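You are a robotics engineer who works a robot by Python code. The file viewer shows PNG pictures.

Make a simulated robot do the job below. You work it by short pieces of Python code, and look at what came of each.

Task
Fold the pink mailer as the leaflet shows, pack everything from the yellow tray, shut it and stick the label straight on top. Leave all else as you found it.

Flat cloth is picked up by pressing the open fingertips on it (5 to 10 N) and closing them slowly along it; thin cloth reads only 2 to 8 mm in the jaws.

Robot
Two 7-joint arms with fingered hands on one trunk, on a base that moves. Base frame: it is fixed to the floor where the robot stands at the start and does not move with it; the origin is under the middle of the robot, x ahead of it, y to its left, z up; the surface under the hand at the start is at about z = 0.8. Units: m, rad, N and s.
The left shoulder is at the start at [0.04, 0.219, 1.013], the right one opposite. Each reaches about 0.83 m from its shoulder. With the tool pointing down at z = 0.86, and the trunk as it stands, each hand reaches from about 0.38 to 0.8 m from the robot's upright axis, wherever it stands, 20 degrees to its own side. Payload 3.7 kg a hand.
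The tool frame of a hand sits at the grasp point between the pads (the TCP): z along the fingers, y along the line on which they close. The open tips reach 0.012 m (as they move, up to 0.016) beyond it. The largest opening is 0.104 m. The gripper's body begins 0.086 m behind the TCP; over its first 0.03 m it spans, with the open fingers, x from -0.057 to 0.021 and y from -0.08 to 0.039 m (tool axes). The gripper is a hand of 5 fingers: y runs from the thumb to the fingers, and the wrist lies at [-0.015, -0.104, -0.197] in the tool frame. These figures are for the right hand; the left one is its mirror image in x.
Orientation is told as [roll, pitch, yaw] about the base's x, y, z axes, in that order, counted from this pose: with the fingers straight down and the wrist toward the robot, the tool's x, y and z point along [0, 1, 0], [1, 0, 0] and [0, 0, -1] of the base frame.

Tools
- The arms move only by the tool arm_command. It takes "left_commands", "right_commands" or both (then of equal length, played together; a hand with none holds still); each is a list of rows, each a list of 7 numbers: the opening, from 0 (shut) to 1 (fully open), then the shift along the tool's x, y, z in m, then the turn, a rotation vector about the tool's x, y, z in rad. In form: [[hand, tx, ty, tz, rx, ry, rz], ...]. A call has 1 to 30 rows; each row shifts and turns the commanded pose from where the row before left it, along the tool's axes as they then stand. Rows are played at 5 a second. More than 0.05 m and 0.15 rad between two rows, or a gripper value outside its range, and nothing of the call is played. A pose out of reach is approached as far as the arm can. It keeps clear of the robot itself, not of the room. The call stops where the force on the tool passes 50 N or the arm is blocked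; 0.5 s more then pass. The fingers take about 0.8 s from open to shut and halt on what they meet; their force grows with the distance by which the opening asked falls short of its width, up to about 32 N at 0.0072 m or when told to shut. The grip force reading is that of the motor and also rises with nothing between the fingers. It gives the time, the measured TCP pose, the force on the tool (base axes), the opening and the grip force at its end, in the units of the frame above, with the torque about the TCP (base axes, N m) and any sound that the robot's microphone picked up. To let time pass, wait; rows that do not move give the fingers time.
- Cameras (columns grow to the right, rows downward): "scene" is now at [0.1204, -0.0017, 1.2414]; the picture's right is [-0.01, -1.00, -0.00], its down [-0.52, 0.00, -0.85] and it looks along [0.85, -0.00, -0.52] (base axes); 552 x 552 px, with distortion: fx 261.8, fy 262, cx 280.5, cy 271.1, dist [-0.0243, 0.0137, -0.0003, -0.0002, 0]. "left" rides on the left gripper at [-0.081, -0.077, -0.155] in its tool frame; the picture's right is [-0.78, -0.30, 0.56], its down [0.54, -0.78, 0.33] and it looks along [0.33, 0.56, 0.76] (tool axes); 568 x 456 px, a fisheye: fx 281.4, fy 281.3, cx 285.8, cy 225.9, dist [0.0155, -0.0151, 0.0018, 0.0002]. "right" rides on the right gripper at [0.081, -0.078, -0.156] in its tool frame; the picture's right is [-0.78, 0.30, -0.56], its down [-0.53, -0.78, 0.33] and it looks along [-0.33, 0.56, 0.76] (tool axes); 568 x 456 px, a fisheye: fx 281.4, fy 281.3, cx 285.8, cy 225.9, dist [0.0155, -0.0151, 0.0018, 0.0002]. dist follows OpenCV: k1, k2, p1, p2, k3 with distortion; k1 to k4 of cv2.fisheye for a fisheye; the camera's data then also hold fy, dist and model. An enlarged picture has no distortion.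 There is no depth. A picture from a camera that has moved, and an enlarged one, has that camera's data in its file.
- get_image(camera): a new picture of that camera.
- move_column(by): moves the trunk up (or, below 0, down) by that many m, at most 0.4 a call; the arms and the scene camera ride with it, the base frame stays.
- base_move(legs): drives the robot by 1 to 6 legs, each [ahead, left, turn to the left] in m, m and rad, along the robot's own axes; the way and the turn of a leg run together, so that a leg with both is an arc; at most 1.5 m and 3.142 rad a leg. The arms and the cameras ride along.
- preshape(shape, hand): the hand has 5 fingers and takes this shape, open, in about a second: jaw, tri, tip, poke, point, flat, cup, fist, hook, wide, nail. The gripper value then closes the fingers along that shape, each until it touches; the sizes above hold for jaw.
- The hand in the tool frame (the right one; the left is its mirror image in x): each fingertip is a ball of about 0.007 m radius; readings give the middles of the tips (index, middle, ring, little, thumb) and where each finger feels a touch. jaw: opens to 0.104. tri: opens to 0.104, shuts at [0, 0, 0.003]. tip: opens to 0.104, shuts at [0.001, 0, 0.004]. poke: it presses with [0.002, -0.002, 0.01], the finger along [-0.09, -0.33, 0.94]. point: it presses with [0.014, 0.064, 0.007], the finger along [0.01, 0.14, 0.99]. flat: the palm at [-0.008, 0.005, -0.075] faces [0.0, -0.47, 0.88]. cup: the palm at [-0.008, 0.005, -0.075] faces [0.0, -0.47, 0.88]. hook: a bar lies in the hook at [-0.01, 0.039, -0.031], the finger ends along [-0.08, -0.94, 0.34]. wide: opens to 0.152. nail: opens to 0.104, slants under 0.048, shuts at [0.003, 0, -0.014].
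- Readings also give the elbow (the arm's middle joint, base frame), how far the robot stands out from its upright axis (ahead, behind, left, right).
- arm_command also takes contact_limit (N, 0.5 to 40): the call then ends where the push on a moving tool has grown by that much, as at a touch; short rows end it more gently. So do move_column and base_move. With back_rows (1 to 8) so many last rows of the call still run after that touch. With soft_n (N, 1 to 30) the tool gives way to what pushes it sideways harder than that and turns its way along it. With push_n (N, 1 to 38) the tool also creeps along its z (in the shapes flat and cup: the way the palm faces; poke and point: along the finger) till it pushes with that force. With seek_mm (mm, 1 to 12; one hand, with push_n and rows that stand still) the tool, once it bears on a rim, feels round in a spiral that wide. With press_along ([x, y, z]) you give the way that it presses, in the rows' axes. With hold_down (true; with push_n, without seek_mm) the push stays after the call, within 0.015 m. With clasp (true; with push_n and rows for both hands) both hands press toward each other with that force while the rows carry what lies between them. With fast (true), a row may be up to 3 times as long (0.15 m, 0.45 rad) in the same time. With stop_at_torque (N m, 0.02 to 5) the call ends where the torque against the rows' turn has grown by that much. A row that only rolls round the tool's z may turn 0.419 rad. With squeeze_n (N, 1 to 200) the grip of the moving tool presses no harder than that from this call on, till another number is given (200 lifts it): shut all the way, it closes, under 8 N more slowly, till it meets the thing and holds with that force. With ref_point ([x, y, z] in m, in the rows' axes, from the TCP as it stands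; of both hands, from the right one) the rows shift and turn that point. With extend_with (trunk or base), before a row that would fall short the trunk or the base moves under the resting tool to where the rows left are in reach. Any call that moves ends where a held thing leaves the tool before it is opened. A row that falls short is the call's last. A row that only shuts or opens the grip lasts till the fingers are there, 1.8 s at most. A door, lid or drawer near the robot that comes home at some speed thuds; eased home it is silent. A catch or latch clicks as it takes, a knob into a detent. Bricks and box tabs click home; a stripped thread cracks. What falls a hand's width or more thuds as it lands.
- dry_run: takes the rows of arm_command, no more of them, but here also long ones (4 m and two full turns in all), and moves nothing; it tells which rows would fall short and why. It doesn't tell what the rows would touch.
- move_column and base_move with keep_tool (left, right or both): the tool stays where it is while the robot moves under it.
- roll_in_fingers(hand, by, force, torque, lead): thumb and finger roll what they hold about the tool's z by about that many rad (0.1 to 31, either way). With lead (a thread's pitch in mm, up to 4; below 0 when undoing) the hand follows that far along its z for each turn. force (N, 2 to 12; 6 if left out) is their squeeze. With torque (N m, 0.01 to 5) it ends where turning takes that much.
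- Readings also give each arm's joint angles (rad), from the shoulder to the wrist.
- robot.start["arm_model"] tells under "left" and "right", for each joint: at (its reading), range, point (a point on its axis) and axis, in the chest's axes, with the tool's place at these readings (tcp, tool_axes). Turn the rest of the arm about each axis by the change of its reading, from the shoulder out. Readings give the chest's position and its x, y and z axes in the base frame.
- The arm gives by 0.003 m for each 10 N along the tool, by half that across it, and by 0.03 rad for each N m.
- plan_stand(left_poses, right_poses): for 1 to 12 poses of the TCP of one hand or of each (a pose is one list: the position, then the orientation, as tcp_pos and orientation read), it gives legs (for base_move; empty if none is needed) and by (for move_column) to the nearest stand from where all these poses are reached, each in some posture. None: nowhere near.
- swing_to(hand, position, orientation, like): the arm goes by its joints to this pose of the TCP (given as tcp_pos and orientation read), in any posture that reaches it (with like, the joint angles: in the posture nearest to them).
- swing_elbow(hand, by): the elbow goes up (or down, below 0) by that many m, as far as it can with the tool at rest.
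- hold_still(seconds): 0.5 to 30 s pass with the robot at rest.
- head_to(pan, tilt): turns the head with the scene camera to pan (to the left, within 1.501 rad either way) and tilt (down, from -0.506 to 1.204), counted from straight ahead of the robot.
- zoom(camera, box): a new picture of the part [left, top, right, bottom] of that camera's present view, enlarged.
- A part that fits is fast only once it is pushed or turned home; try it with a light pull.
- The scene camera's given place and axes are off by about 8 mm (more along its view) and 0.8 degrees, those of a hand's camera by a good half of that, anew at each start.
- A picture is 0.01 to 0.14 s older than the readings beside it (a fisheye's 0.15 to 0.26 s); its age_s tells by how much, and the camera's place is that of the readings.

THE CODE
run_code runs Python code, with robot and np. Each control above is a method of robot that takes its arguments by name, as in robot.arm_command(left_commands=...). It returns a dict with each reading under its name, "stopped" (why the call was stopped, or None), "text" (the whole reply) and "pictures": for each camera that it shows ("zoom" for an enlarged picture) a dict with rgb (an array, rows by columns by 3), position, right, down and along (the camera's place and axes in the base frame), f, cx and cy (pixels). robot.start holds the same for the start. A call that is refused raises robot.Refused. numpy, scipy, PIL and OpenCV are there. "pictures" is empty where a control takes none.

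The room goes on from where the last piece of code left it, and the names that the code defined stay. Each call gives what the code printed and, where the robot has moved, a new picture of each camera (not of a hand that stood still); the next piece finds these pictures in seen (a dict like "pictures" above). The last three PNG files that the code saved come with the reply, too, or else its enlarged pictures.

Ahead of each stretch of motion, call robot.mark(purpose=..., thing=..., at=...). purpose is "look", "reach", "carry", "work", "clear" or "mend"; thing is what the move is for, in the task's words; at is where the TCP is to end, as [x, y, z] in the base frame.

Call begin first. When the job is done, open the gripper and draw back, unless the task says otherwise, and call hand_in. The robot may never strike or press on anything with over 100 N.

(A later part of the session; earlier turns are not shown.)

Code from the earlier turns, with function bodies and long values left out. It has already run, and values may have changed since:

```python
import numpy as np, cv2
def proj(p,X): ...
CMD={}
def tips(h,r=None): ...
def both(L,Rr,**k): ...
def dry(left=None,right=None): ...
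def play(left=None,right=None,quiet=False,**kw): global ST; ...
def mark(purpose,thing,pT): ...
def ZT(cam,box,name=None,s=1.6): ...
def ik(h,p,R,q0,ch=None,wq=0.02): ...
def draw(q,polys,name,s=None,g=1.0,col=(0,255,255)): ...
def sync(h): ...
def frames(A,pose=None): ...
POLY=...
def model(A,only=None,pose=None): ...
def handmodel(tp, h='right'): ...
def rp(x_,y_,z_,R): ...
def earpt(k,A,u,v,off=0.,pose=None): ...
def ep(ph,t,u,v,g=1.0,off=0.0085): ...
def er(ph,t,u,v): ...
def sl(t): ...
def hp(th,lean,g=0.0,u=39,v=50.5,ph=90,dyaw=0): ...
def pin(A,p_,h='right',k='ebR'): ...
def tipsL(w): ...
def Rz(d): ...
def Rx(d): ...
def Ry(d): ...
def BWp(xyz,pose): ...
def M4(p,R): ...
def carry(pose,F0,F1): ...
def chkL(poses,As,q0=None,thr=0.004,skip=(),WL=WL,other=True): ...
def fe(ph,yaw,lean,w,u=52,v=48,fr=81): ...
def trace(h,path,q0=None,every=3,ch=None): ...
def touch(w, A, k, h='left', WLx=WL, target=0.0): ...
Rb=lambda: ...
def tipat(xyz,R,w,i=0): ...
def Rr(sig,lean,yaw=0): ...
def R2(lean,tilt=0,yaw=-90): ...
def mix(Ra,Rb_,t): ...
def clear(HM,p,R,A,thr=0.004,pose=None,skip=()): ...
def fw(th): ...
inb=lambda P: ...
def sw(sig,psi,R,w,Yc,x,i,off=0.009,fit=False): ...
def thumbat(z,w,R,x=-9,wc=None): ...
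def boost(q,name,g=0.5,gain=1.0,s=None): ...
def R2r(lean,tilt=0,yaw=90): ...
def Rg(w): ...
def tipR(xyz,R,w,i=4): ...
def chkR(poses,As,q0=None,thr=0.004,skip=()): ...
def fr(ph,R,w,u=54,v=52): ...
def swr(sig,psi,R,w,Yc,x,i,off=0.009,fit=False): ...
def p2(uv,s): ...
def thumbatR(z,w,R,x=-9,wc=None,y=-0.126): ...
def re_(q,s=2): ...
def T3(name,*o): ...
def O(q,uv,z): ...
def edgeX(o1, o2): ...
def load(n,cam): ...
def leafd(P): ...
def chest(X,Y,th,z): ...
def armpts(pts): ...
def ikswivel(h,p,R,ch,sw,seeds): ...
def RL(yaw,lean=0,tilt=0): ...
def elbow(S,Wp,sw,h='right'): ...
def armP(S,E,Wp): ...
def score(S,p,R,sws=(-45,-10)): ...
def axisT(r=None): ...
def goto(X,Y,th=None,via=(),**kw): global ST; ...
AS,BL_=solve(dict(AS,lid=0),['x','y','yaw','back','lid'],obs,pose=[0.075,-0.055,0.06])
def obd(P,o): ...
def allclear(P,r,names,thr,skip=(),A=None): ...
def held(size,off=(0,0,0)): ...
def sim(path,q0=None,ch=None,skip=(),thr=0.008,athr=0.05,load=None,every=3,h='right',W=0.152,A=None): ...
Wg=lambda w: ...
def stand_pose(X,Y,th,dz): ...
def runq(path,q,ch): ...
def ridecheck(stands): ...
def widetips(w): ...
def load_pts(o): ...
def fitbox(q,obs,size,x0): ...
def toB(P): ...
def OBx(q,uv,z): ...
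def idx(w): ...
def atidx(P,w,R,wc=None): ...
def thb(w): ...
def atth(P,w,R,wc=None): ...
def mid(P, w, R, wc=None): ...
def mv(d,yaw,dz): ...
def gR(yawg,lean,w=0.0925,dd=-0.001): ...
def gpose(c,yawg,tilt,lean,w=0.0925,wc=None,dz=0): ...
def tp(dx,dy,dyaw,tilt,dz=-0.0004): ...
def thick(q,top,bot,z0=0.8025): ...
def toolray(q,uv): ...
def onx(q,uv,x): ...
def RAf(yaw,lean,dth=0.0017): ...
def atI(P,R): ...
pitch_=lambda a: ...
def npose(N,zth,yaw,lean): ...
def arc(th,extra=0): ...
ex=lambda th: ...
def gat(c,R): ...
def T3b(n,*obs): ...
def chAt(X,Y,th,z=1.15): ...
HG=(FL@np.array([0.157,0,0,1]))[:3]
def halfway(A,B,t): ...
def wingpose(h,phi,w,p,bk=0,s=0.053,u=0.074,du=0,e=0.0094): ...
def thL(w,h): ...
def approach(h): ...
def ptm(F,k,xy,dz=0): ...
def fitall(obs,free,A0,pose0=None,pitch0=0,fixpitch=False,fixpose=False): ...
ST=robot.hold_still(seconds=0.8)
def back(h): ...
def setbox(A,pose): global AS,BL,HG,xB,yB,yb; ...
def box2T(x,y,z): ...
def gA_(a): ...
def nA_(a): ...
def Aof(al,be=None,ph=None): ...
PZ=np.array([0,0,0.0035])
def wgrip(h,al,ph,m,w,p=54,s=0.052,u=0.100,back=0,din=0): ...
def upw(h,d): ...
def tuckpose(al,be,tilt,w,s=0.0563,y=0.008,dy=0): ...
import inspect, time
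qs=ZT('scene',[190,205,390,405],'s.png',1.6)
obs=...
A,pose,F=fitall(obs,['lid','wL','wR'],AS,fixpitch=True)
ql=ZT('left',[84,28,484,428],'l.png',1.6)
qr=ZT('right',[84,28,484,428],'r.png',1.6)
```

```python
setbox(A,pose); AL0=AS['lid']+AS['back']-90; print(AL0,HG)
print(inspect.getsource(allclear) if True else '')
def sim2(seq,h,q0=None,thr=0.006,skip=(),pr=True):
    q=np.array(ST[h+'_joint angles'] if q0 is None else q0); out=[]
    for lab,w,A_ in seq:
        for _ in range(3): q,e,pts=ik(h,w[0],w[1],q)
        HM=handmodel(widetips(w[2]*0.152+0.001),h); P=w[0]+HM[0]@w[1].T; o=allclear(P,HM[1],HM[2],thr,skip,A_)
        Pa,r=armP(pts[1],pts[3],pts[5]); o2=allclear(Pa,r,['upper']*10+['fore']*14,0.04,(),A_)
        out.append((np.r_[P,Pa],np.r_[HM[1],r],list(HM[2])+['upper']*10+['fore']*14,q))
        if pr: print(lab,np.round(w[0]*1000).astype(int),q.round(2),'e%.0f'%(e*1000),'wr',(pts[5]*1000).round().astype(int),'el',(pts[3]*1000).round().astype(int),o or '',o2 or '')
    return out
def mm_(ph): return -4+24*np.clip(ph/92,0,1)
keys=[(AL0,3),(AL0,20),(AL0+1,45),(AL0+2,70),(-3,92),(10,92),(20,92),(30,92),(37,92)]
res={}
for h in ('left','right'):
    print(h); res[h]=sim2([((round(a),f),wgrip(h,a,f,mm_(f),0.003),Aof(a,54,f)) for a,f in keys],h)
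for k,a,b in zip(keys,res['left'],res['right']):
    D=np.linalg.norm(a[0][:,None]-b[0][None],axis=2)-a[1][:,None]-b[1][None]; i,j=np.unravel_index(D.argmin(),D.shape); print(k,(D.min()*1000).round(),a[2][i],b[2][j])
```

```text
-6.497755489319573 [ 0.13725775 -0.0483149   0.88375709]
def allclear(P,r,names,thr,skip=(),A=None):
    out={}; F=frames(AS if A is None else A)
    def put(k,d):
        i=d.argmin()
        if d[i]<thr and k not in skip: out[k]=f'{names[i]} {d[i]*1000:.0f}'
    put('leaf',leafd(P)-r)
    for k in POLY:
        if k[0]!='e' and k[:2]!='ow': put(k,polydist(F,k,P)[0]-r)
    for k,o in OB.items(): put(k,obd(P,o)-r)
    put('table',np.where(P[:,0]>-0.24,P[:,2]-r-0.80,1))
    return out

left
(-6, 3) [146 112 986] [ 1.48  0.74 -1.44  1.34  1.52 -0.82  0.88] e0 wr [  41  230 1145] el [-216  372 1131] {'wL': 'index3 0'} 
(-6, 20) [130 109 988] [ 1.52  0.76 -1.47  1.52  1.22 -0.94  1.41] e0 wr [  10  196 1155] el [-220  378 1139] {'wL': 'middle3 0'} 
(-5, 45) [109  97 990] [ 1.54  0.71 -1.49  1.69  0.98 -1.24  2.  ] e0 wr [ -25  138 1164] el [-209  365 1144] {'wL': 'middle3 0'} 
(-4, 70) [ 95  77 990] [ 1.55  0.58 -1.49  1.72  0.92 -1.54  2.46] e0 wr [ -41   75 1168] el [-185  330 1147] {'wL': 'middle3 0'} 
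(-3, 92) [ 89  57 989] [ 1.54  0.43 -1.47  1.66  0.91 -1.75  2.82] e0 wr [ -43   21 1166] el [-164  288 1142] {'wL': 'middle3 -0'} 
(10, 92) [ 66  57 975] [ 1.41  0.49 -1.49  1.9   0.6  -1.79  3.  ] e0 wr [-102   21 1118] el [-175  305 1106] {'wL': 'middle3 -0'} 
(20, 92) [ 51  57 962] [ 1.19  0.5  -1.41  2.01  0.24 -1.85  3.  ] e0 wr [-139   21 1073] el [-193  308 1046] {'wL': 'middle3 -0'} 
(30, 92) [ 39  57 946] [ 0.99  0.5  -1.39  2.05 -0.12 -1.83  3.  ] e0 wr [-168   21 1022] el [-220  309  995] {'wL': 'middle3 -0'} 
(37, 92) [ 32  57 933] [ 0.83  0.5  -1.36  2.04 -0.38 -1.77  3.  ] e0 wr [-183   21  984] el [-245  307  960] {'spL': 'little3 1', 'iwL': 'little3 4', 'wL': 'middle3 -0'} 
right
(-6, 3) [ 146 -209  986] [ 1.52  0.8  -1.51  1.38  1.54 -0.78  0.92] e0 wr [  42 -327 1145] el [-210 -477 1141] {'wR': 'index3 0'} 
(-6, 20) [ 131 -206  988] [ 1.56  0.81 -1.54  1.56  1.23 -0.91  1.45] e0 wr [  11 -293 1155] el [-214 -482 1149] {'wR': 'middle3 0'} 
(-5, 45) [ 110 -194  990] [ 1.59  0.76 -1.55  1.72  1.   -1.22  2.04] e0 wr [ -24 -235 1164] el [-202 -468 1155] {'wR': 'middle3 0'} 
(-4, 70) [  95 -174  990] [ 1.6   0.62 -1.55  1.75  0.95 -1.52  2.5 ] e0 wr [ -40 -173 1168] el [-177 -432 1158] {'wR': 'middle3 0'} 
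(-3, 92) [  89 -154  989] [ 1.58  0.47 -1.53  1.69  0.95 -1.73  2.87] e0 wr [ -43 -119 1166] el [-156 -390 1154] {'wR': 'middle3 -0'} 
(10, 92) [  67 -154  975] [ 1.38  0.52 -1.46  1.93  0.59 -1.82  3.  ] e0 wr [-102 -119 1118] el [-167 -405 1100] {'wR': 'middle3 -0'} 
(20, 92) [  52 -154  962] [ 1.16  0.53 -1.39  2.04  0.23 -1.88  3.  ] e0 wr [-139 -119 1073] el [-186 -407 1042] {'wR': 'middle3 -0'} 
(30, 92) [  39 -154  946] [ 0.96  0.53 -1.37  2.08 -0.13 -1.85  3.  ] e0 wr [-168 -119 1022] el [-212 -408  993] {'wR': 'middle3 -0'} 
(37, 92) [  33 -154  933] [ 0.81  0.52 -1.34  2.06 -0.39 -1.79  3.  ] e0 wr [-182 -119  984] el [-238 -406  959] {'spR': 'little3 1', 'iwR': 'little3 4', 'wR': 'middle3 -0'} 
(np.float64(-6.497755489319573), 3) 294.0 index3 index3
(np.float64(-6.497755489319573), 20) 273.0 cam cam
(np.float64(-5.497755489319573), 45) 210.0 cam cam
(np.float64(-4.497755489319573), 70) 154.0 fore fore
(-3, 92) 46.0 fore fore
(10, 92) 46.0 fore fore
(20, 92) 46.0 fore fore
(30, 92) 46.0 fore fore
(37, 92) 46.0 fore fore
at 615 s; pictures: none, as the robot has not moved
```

```python
print(np.round(np.array(POLY['wL']),1).tolist()); print(np.round(np.array(POLY['tuck']),1).tolist())
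for al in (20,25,30,33,35,37,40):
    F_=frames(Aof(al,54,92)); zz=[ptm(F_,'wL',np.array(p)*(1000 if abs(p[0])<1 else 1))[2] for p in POLY['wL']]; print(al,round((0.886-min(zz))*1000,1),end='; ')
print()
A_=Aof(AL0,54); ph0={'left':1.3,'right':3.0}
WP={h:[wgrip(h,AL0,ph0[h],-4,0.046,back=0.045),wgrip(h,AL0,ph0[h],-4,0.040,back=0.02),wgrip(h,AL0,ph0[h],-4,0.030,back=0)] for h in ph0}
L,Rr=both(WP['left'],WP['right'])
print(len(L),len(Rr))
for h,P in (('left',L),('right',Rr)):
    print(h); sim2([(i,w,A_) for i,w in enumerate(P)],h,thr=0.012)
print([ (j['range']) for j in robot.start['arm_model']['left']['joints']] if 'joints' in robot.start['arm_model']['left'] else robot.start['arm_model']['left'].keys())
```

```text
[[159.0, 106.6], [163.0, 125.0], [172.0, 142.0], [190.0, 163.0], [219.0, 180.5], [268.4, 180.5], [294.8, 106.6]]
[[299.5, -103.0], [362.0, -103.0], [376.0, -88.0], [376.0, 88.0], [362.0, 103.0], [299.5, 103.0]]
20 2.9; 25 4.6; 30 6.9; 33 8.9; 35 10.2; 37 11.6; 40 13.5; 
3 3
left
0 [ 141  147 1030] [ 1.54  0.85 -1.43  1.43  1.5  -0.79  0.89] e0 wr [  18  261 1178] el [-239  399 1146]  
1 [ 150  136 1018] [ 1.52  0.76 -1.4   1.28  1.62 -0.88  0.76] e0 wr [  46  256 1176] el [-219  377 1142]  
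2 [147 112 986] [ 1.48  0.73 -1.44  1.32  1.55 -0.8   0.83] e0 wr [  43  233 1143] el [-215  372 1130]  
right
0 [ 146 -237 1025] [ 1.56  0.86 -1.47  1.4   1.58 -0.8   0.84] e0 wr [  33 -356 1177] el [-225 -493 1151]  
1 [ 148 -228 1013] [ 1.56  0.83 -1.48  1.37  1.58 -0.82  0.87] e0 wr [  41 -345 1170] el [-216 -484 1150]  
2 [ 146 -209  986] [ 1.52  0.8  -1.51  1.4   1.51 -0.77  0.94] e0 wr [  39 -326 1144] el [-211 -479 1141]  
dict_keys(['at', 'range', 'point', 'axis', 'slides', 'tcp', 'tool_axes'])
at 615 s; pictures: none, as the robot has not moved
```

```python
print(robot.start['arm_model']['left']['range'])
L,Rr=both(WP['left'],WP['right'],v=0.015,w=0.06)
ok=True
for h,P in (('left',L),('right',Rr)):
    o=sim2([(i,w,A_) for i,w in enumerate(P)],h,thr=0.008)
mark('reach','pink mailer wings',Rr[-1][0])
play(L,Rr,contact_limit=6)
qs=ZT('scene',[190,205,390,405],'s.png',1.6); ql=ZT('left',[184,128,384,328],'l.png',1.3); qr=ZT('right',[184,128,384,328],'r.png',1.3)
```

```text
[[-1.15192, 2.96706], [-0.40143, 2.56563], [-2.56563, 2.56563], [0.03491, 2.51327], [-2.86234, 2.86234], [-2.00713, 2.00713], [-3.00197, 3.00197]]
0 [ 125  150 1033] [ 1.55  0.93 -1.47  1.58  1.37 -0.73  1.04] e0 wr [ -10  260 1174] el [-258  415 1148]  
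1 [ 139  147 1031] [ 1.55  0.86 -1.45  1.45  1.49 -0.78  0.91] e0 wr [  14  261 1178] el [-242  401 1148]  
2 [ 148  143 1027] [ 1.54  0.8  -1.43  1.35  1.58 -0.83  0.81] e0 wr [  34  260 1179] el [-228  388 1147]  
3 [ 151  138 1022] [ 1.54  0.76 -1.42  1.28  1.64 -0.88  0.75] e0 wr [  47  259 1179] el [-220  378 1146]  
4 [ 149  130 1010] [ 1.52  0.75 -1.43  1.29  1.61 -0.85  0.77] e0 wr [  46  250 1167] el [-218  376 1141]  
5 [148 121 998] [ 1.51  0.75 -1.44  1.31  1.59 -0.82  0.8 ] e0 wr [  44  241 1155] el [-217  374 1137]  
6 [147 112 986] [ 1.49  0.74 -1.46  1.32  1.56 -0.8   0.83] e0 wr [  43  233 1143] el [-215  372 1132]  
0 [ 140 -238 1026] [ 1.55  0.91 -1.47  1.47  1.54 -0.75  0.85] e0 wr [  20 -359 1172] el [-235 -503 1149]  
1 [ 146 -237 1025] [ 1.56  0.87 -1.47  1.41  1.58 -0.79  0.84] e0 wr [  32 -356 1176] el [-226 -494 1151]  
2 [ 149 -236 1023] [ 1.57  0.84 -1.47  1.36  1.6  -0.84  0.84] e0 wr [  41 -353 1180] el [-219 -487 1153]  
3 [ 149 -231 1017] [ 1.56  0.83 -1.48  1.36  1.59 -0.83  0.86] e0 wr [  42 -349 1175] el [-217 -485 1152]  
4 [ 148 -223 1006] [ 1.55  0.82 -1.49  1.38  1.56 -0.81  0.89] e0 wr [  41 -340 1163] el [-215 -483 1148]  
5 [ 147 -216  996] [ 1.53  0.81 -1.5   1.39  1.54 -0.79  0.92] e0 wr [  40 -333 1153] el [-213 -481 1144]  
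6 [ 146 -209  986] [ 1.52  0.8  -1.51  1.4   1.51 -0.77  0.94] e0 wr [  39 -326 1144] el [-211 -479 1141]  
t 619.5 stopped None
left pos [147.1 111.4 985.9] ypr [  3.7   3.  -35.6] F [-0.6 -0.9  0. ] Tq [-0.04  0.02  0.02] w 0.0296 ff 0.0 elb [-218.  374. 1134.] q [1.489, 0.744, -1.454, 1.339, 1.55, -0.794, 0.845]
right pos [ 147.6 -211.2  986.4] ypr [-5.1  3.2 35.6] F [-1.1  0.8 -0.5] Tq [-0.    0.03 -0.02] w 0.0281 ff 0.0 elb [-213. -481. 1141.] q [1.527, 0.81, -1.518, 1.403, 1.522, -0.761, 0.934]
  | left joints allow a turn about the tool's z of: [1.222, -1.571]
  | right joints allow a turn about the tool's z of: [1.571, -1.396]
at 620 s; pictures: scene, right, left, s.png, l.png, r.png
```

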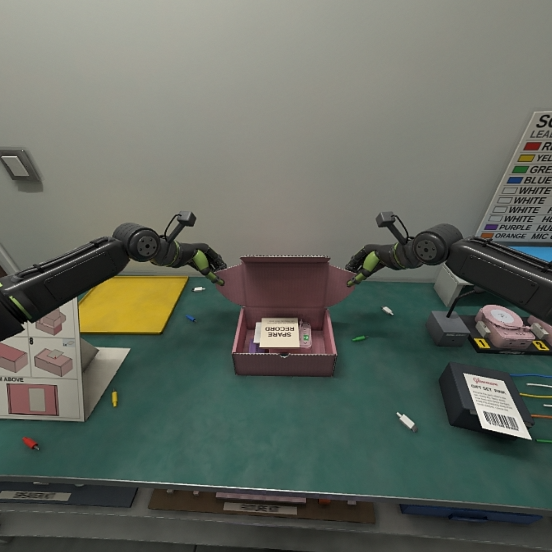

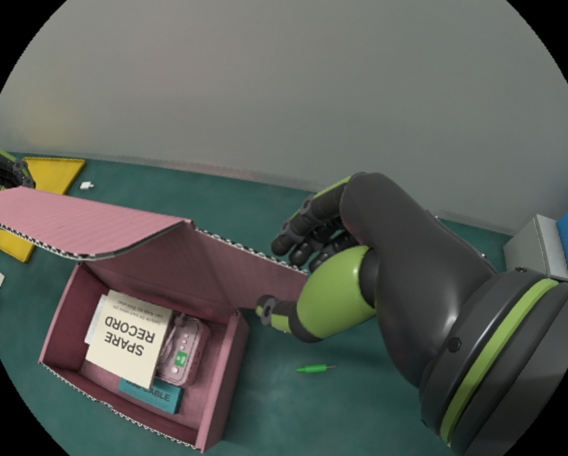

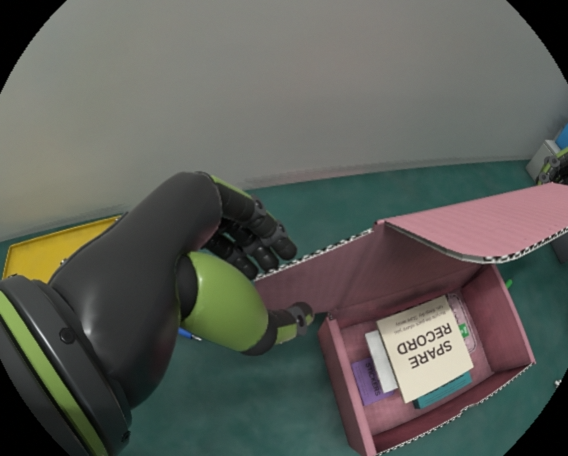

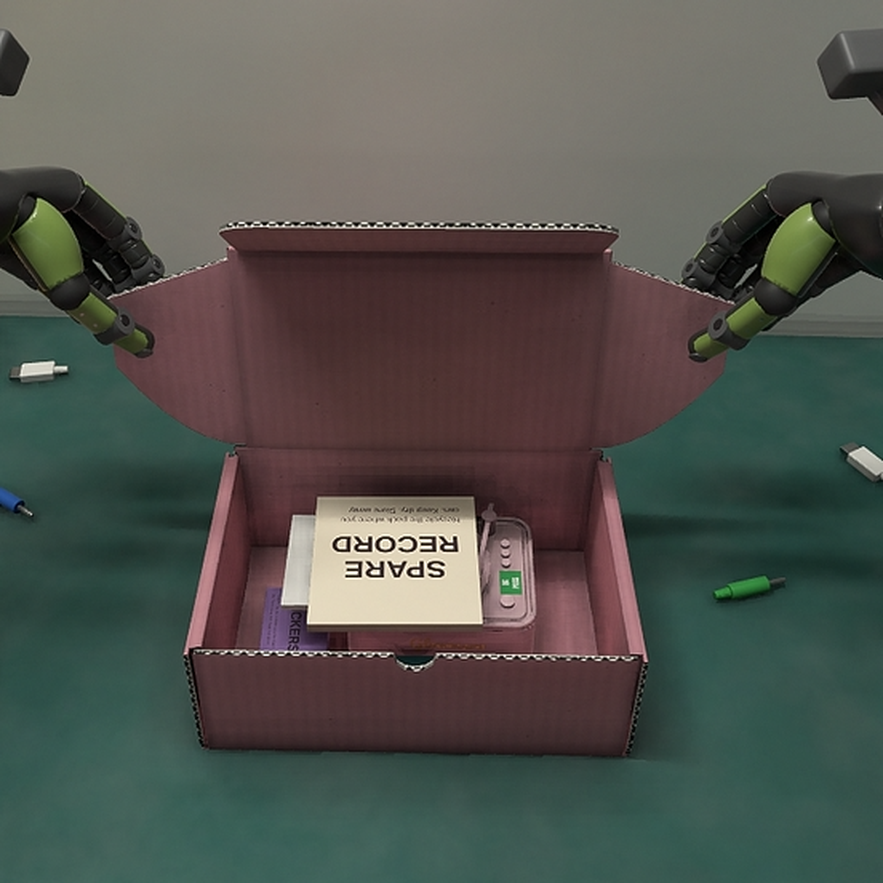

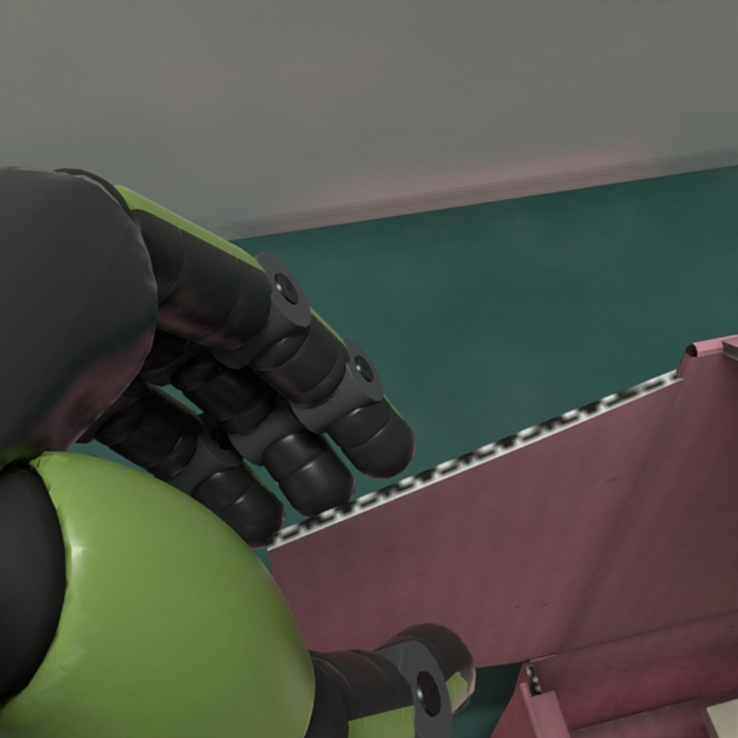

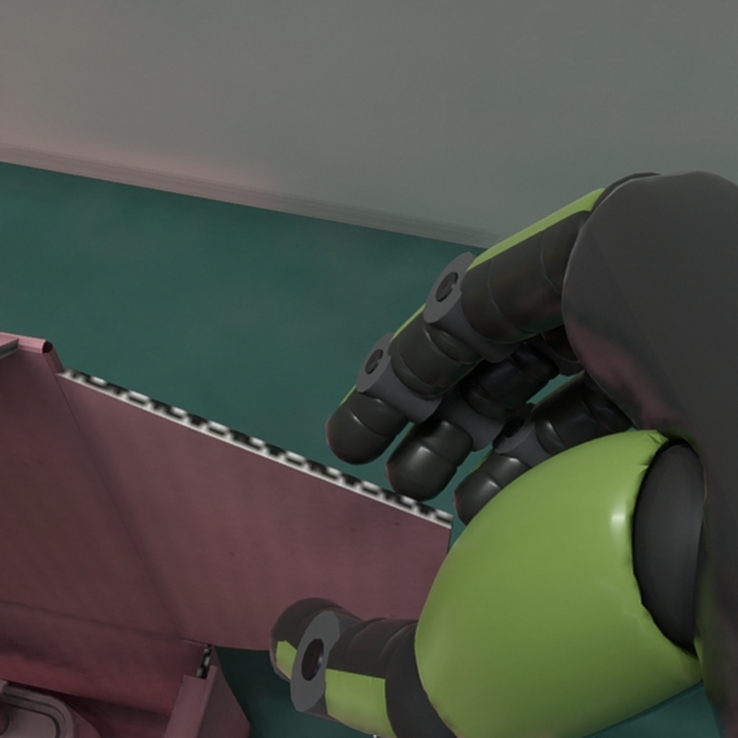

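```python
for h in ('left','right'):
    p0=CMD[h][0].copy(); sync(h); print(h,((CMD[h][0]-p0)*1000).round(1))
mark('work','pink mailer wings',CMD['right'][0])
WPc={h:[wgrip(h,AL0,3,-4,0.016),wgrip(h,AL0,3,-4,0.008),wgrip(h,AL0,4,-4,0.0,din=0.001),wgrip(h,AL0,5,-4,0.0,din=0.001)] for h in ph0}
play(WPc['left'],WPc['right'],squeeze_n=18)
for h in ph0: print(h,tips(h))
print(ST['text'][:1800])
qs=ZT('scene',[190,205,390,405],'s.png',1.6); ql=ZT('left',[184,128,384,328],'l.png',1.3); qr=ZT('right',[184,128,384,328],'r.png',1.3)
```

```text
left [ 0.2 -0.2  0.1]
right [ 0.4 -0.5 -0.6]
t 621.9 stopped None
left pos [143.5 111.6 986.3] ypr [  7.4   3.2 -35.1] F [ 0.   2.8 -0.6] Tq [ 0.01 -0.04  0.02] w 0.0048 ff 17.9 elb [-221.  376. 1140.] q [1.531, 0.761, -1.511, 1.401, 1.466, -0.78, 1.002]
right pos [ 143.9 -209.   987.3] ypr [-7.2  3.  35. ] F [ 0.3 -3.7  0.6] Tq [-0.04 -0.03  0.04] w 0.0031 ff 18.3 elb [-217. -482. 1151.] q [1.569, 0.817, -1.571, 1.447, 1.468, -0.756, 1.044]
  | left_touch: [[-0.0073, 0.0027, 0.0031], [0.0101, 0.0035, 0.0031], [0.026, 0.0029, 0.0015], -, [-0.0012, 0.0005, 0.0011]]
  | right_touch: [[0.0066, 0.0019, 0.0033], [-0.0105, 0.0025, 0.0032], [-0.0255, 0.0019, 0.0016], -, [0.0002, -0.0009, 0.0013]]
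  | left joints allow a turn about the tool's z of: [1.396, -1.571]
  | right joints allow a turn about the tool's z of: [1.745, -1.571]
left [[0.15175179 0.10408685 0.98677397]
 [0.14982696 0.11897611 0.97768856]
 [0.14716246 0.13469659 0.96994924]
 [0.14420857 0.15392831 0.97245236]
 [0.13947562 0.10904867 0.98639176]]
right [[ 0.15201887 -0.20138923  0.98836989]
 [ 0.14893292 -0.21670477  0.97789129]
 [ 0.1465073  -0.23151459  0.9710894 ]
 [ 0.14339445 -0.25036041  0.97242927]
 [ 0.13851846 -0.20656647  0.98779957]]
t: 621.9
left_tcp_pos: [0.8124, -0.0455, 0.9863]
left_orientation: [-0.612, 0.055, -0.195]
left_force: [0.9, 2.6, -0.6]
left_torque: [0.0, -0.04, 0.02]
left_grip_width: 0.0048
left_finger_force: 17.9
left_shape: wide
left_fingertips: [[-0.0075, 0.0072, 0.0042], [0.01, 0.0077, 0.003], [0.0275, 0.0075, 0.0002], [0.042, 0.0069, -0.013], [-0.0016, -0.0043, 0.0013]]
left_touch: [[-0.0073, 0.0027, 0.0031], [0.0101, 0.0035, 0.0031], [0.026, 0.0029, 0.0015], -, [-0.0012, 0.0005, 0.0011]]
left_joint angles: [1.531, 0.761, -1.511, 1.401, 1.466, -0.78, 1.002]
left_elbow: [0.5514, 0.3212, 1.1396]
right_tcp_pos: [0.7109, -0.3496, 0.9873]
right_orientation: [0.61, 0.052, -0.449]
right_force: [-0.9, -3.6, 0.6]
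right_torque: [-0.05, -0.02, 0.04]
right_grip_width: 0.0031
right_finger_force: 18.3
right_shape: wide
right_fingertips: [[0.0078, 0.007, 0.0037], [-0.011, 0.0064, 0.0034], [-0.0272, 0.0062, 0.0004], [-0.0421, 0.0054, -0.0116], [0.0015, -0.0057, 0.0008]]
right_touch: [[0.0066, 0.0019, 0.0033], [-0.0105, 0.0025, 0.0032], [-0.0255, 0.0019, 0.0016], -, [0.0002, -0.0009, 0.0013]]
right_joint angles: [1.569, 0.817, -1.571, 1.447, 1.468, -0.756, 1.044]
right_elbow: [0.2819, -0.4935, 1.1507]
left joints allow a turn about the tool's z of: [1.396, -1.571]
right joints allow a turn about the tool's z of: [1.745, -1.571]
trunk travel left (down, up): [-0.387, 0.084]
robot x, y, heading: [0.1513, 0.0014, -0.302]
stands out: [0.692, 0.352, 0.491, 0.503]
chest position: [0.1568, 0.0019, 1.1489]
chest axes: [[0.9541, -0.2994, -0.0033], [0.2994, 0.9541, 0.0002], [0.0031, -0.0012, 1.0]]
head pan, tilt: [0.0, 0.602]
at 622 s; pictures: scene, right, left, s.png, l.png, r.png
```

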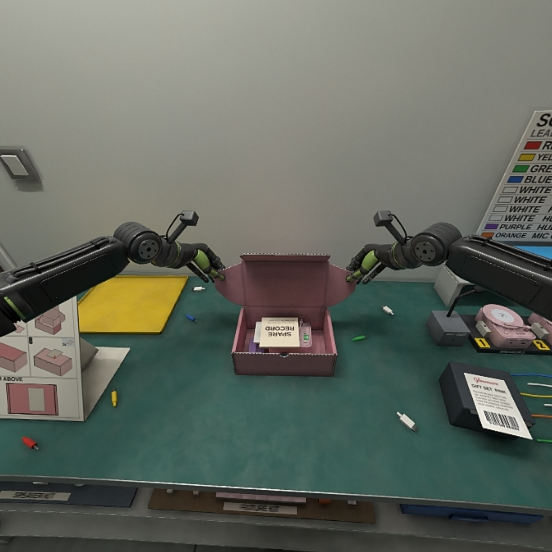

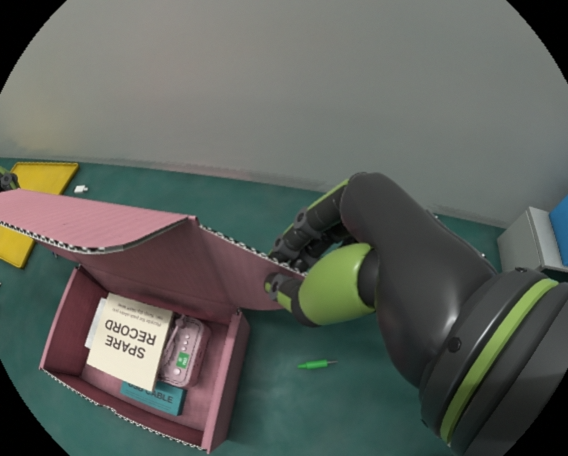

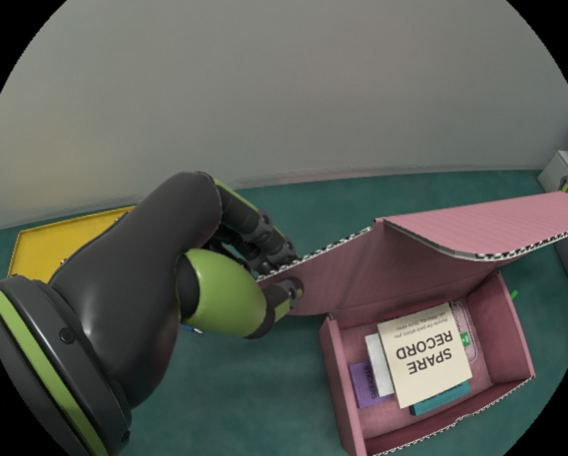

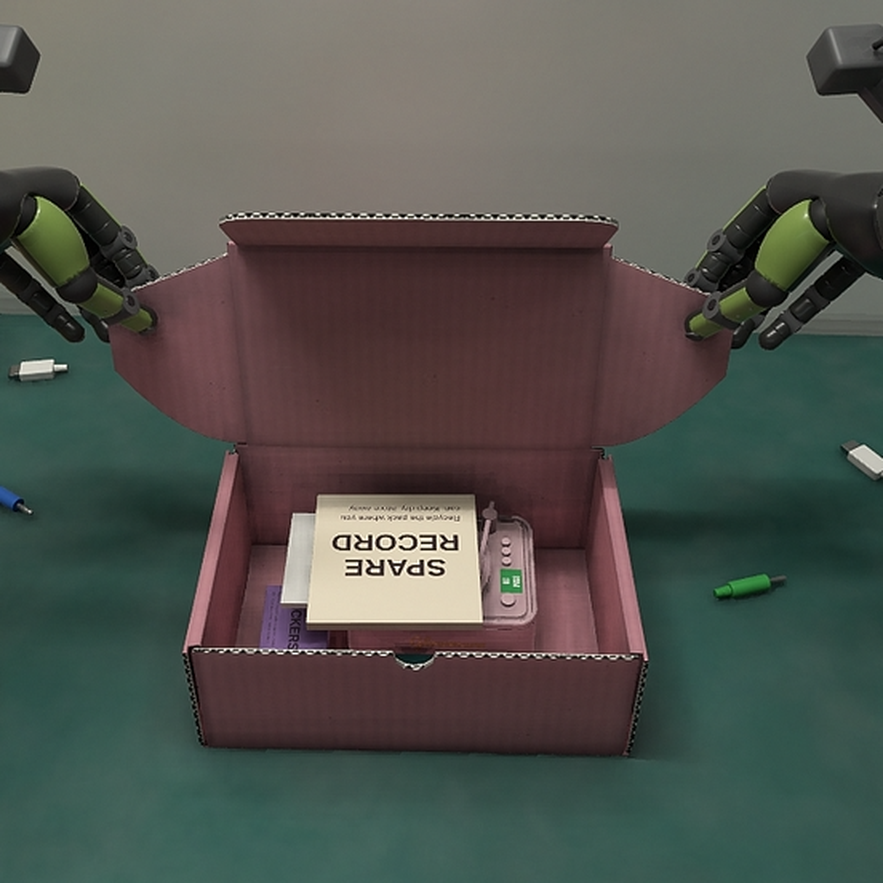

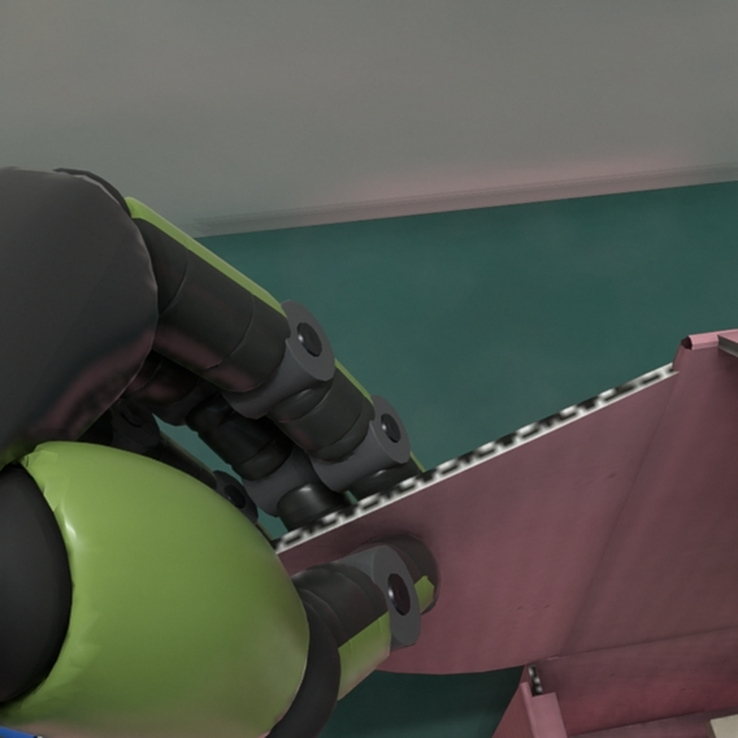

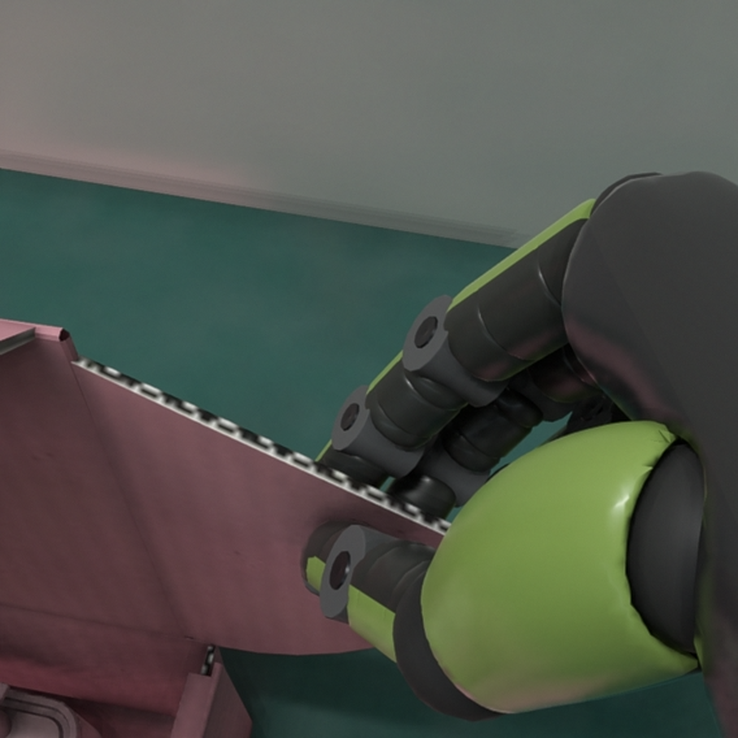

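```python
def mm_(ph): return -4+24*np.clip((ph-5)/87,0,1.25)
def wpath(keys,din=0.002):
    return {h:[wgrip(h,a,f,mm_(f),0.0,din=(din if len(k)==0 else k[0])) for a,f,*k in keys] for h in ('left','right')}
keys=[(AL0,f,min(0.002,0.001+(f-5)*0.0001)) for f in np.arange(9,51,4.)]
W_=wpath(keys)
keys2=keys+[(AL0+(f-49)/48*3,f,0.002) for f in np.arange(53,98,4.)]+[(a,97,0.002) for a in np.arange(1,36,5.5)]
W2=wpath(keys2); print(len(keys2)); print(dry(W2['left'],W2['right']))
mark('work','pink mailer wings',W_['right'][-1][0])
play(W_['left'],W_['right'],contact_limit=14)
qs=ZT('scene',[190,205,390,405],'s.png',1.6); ql=ZT('left',[134,78,434,378],'l.png',1.3); qr=ZT('right',[134,78,434,378],'r.png',1.3)
```

```text
30
every row is in reach
left fingertips at the last pose, as now bent (base frame): [[0.7, -0.065, 0.942], [0.694, -0.064, 0.926], [0.685, -0.062, 0.911], [0.67, -0.055, 0.901], [0.689, -0.073, 0.94]]
right fingertips at the last pose, as now bent (base frame): [[0.632, -0.265, 0.944], [0.628, -0.262, 0.927], [0.619, -0.258, 0.913], [0.604, -0.254, 0.903], [0.629, -0.252, 0.941]]
t 624.6 stopped None
left pos [110.1  93.5 991.1] ypr [ 45.3  10.8 -31.9] F [1.6 2.2 0.4] Tq [ 0.07 -0.07  0.04] w 0.0038 ff 18.0 elb [-206.  356. 1165.] q [1.656, 0.679, -1.613, 1.688, 1.03, -1.25, 2.114]
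right pos [ 109.3 -189.1  991.7] ypr [-44.7  11.   31.9] F [ 0.3 -2.4 -1.4] Tq [-0.06 -0.05 -0.02] w 0.0029 ff 17.7 elb [-198. -457. 1174.] q [1.689, 0.723, -1.656, 1.724, 1.042, -1.239, 2.147]
  | left_touch: [[-0.0043, 0.0034, 0.0042], [0.011, 0.0028, 0.0039], [0.0272, 0.002, 0.001], -, [-0.0008, -0.0002, 0.0008]]
  | right_touch: [[0.0065, 0.0017, 0.0043], [-0.0112, 0.0021, 0.0041], [-0.026, 0.0012, 0.0014], -, [0.0015, -0.0006, 0.0004]]
  | left joints allow a turn about the tool's z of: [1.222, -1.92]
  | right joints allow a turn about the tool's z of: [1.92, -1.222]
at 625 s; pictures: scene, right, left, s.png, l.png, r.png
```

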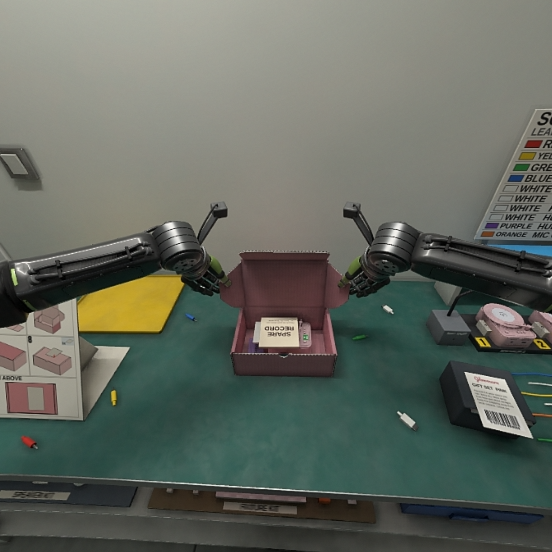

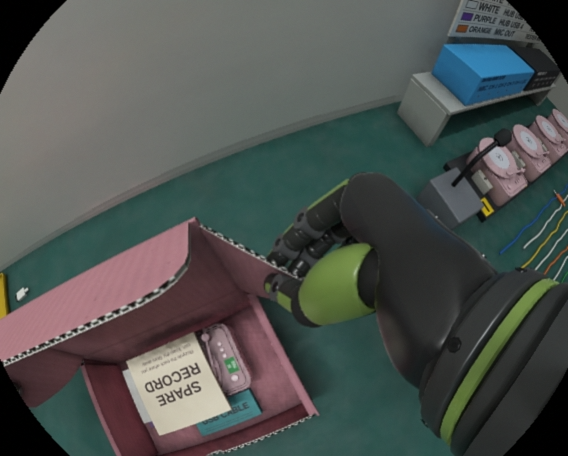

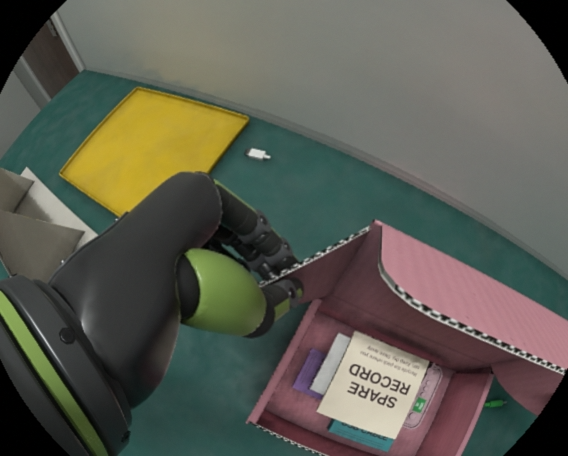

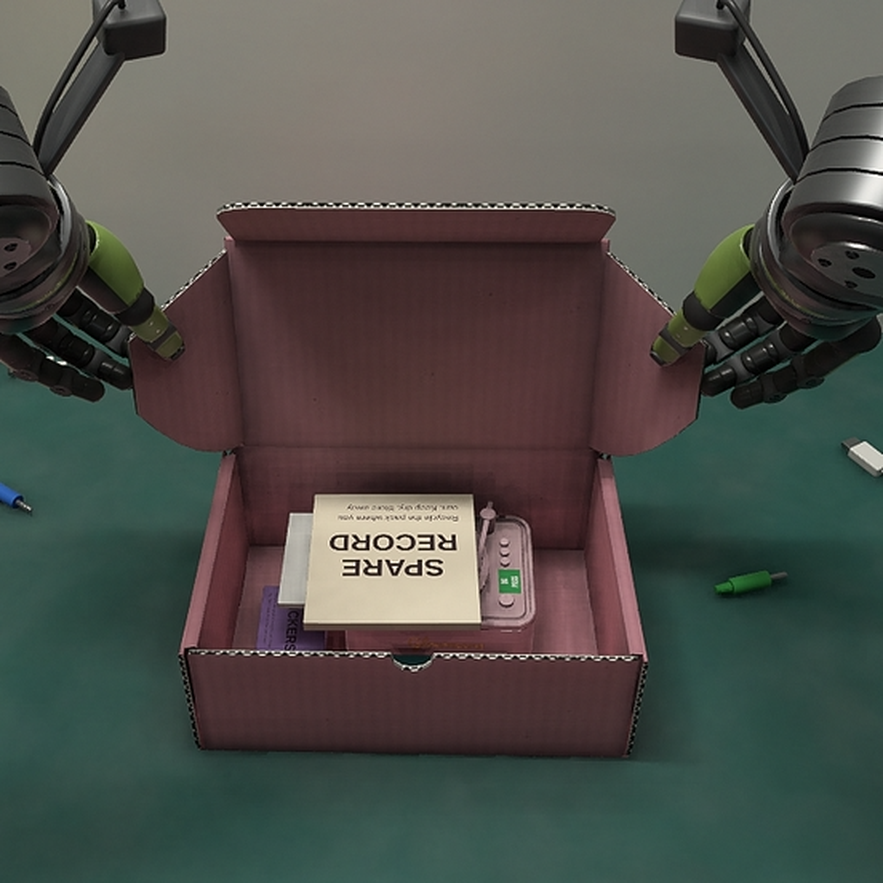

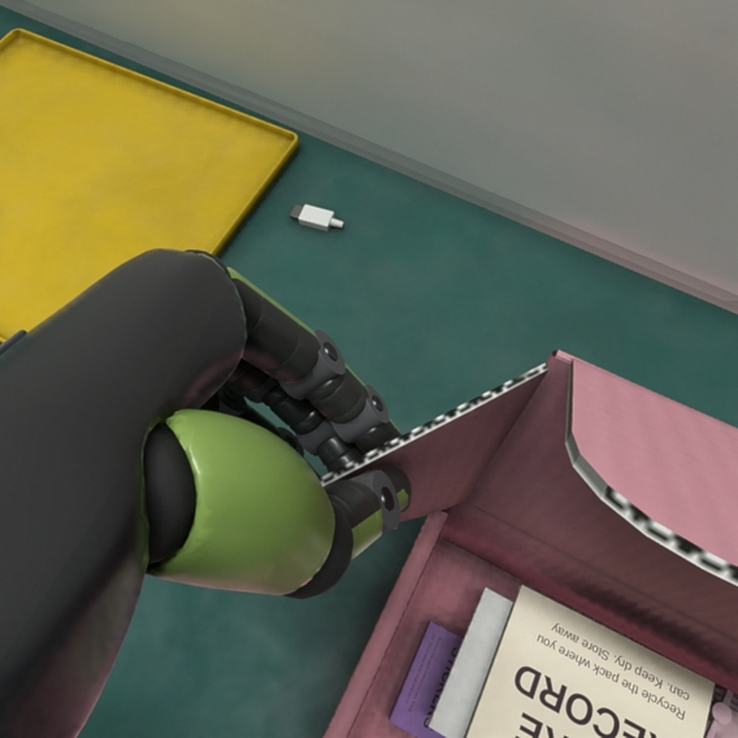

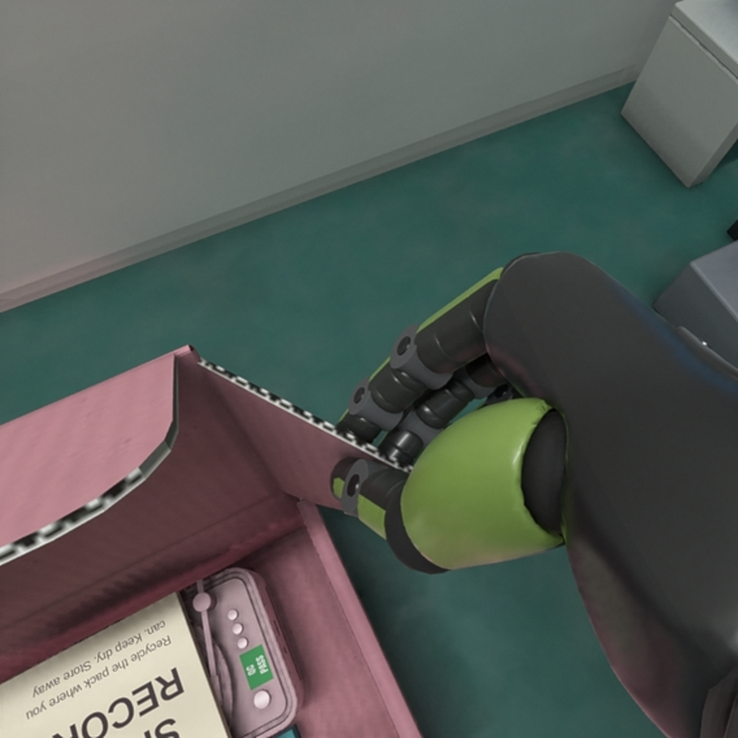

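```python
obs=[(qs,(188,650),'front',(-156.7,115.3)),(qs,(643,657),'front',(-156.7,-115.3)),(qs,(204,748),'front',(-74.2,115.3)),(qs,(627,756),'front',(-74.2,-115.3)),
(qs,(131,338),'wL',(268.4,180.5)),(qs,(703,343),'wR',(268.4,-180.5)),(qs,(227,238),'lid',(299.5,106.6)),(qs,(606,241),'lid',(299.5,-106.6)),
(ql,(322,484),'wL',(268.4,180.5)),(qr,(413,469),'wR',(268.4,-180.5)),(ql,(556,354),'lid',(299.5,106.6)),(qr,(190,348),'lid',(299.5,-106.6))]
A,pose,F=fitall(obs,['lid','wL','wR'],Aof(AL0,54,49),fixpitch=True)
keys=[(AL0+(f-49)/48*3,f,0.002) for f in np.arange(53,96,3.5)]
W_=wpath(keys); print(keys[-1])
if abs(A['wL']-49)<9 and abs(A['wR']-49)<9:
    mark('work','pink mailer wings',W_['right'][-1][0])
    play(W_['left'],W_['right'],contact_limit=12)
qs=ZT('scene',[190,205,390,405],'s.png',1.6); ql=ZT('left',[134,78,434,378],'l.png',1.3); qr=ZT('right',[134,78,434,378],'r.png',1.3)
```

```text
pose [ 57.  -47.5   0.4] pitch -0.0 {'lid': -7.9, 'wL': 52.7, 'wR': 52.4} res [1.2 1.7 1.3 2.1 1.2 2.5 0.7 0.4 2.  2.6 2.1 2.3]
(np.float64(-3.622755489319573), np.float64(95.0), 0.002)
t 627.8 stopped None
left pos [ 89.8  53.  989.6] ypr [ 83.7  16.7 -34. ] F [1.4 1.9 0.7] Tq [0.15 0.03 0.05] w 0.0045 ff 17.9 elb [-164.  277. 1168.] q [1.644, 0.398, -1.59, 1.63, 1.016, -1.717, 2.904]
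right pos [  91.2 -149.3  989.8] ypr [-83.2  17.   33.9] F [ 0.  -2.5 -1.9] Tq [-0.18 -0.03 -0.03] w 0.0027 ff 18.1 elb [-155. -382. 1175.] q [1.665, 0.438, -1.616, 1.665, 1.042, -1.714, 2.936]
  | left_touch: [[-0.0038, 0.0029, 0.0042], [0.0122, 0.0042, 0.0077], [0.0277, 0.0007, 0.0019], -, [-0.0009, -0.0022, -0.0019]]
  | right_touch: [[0.007, 0.0029, 0.0044], [-0.0127, 0.0022, 0.0086], [-0.0263, 0.001, 0.0028], -, [0.0009, -0.0029, 0.0002]]
  | left joints allow a turn about the tool's z of: [6.283, -0.349]
  | right joints allow a turn about the tool's z of: [0.349, -6.283]
at 628 s; pictures: scene, right, left, s.png, l.png, r.png
```

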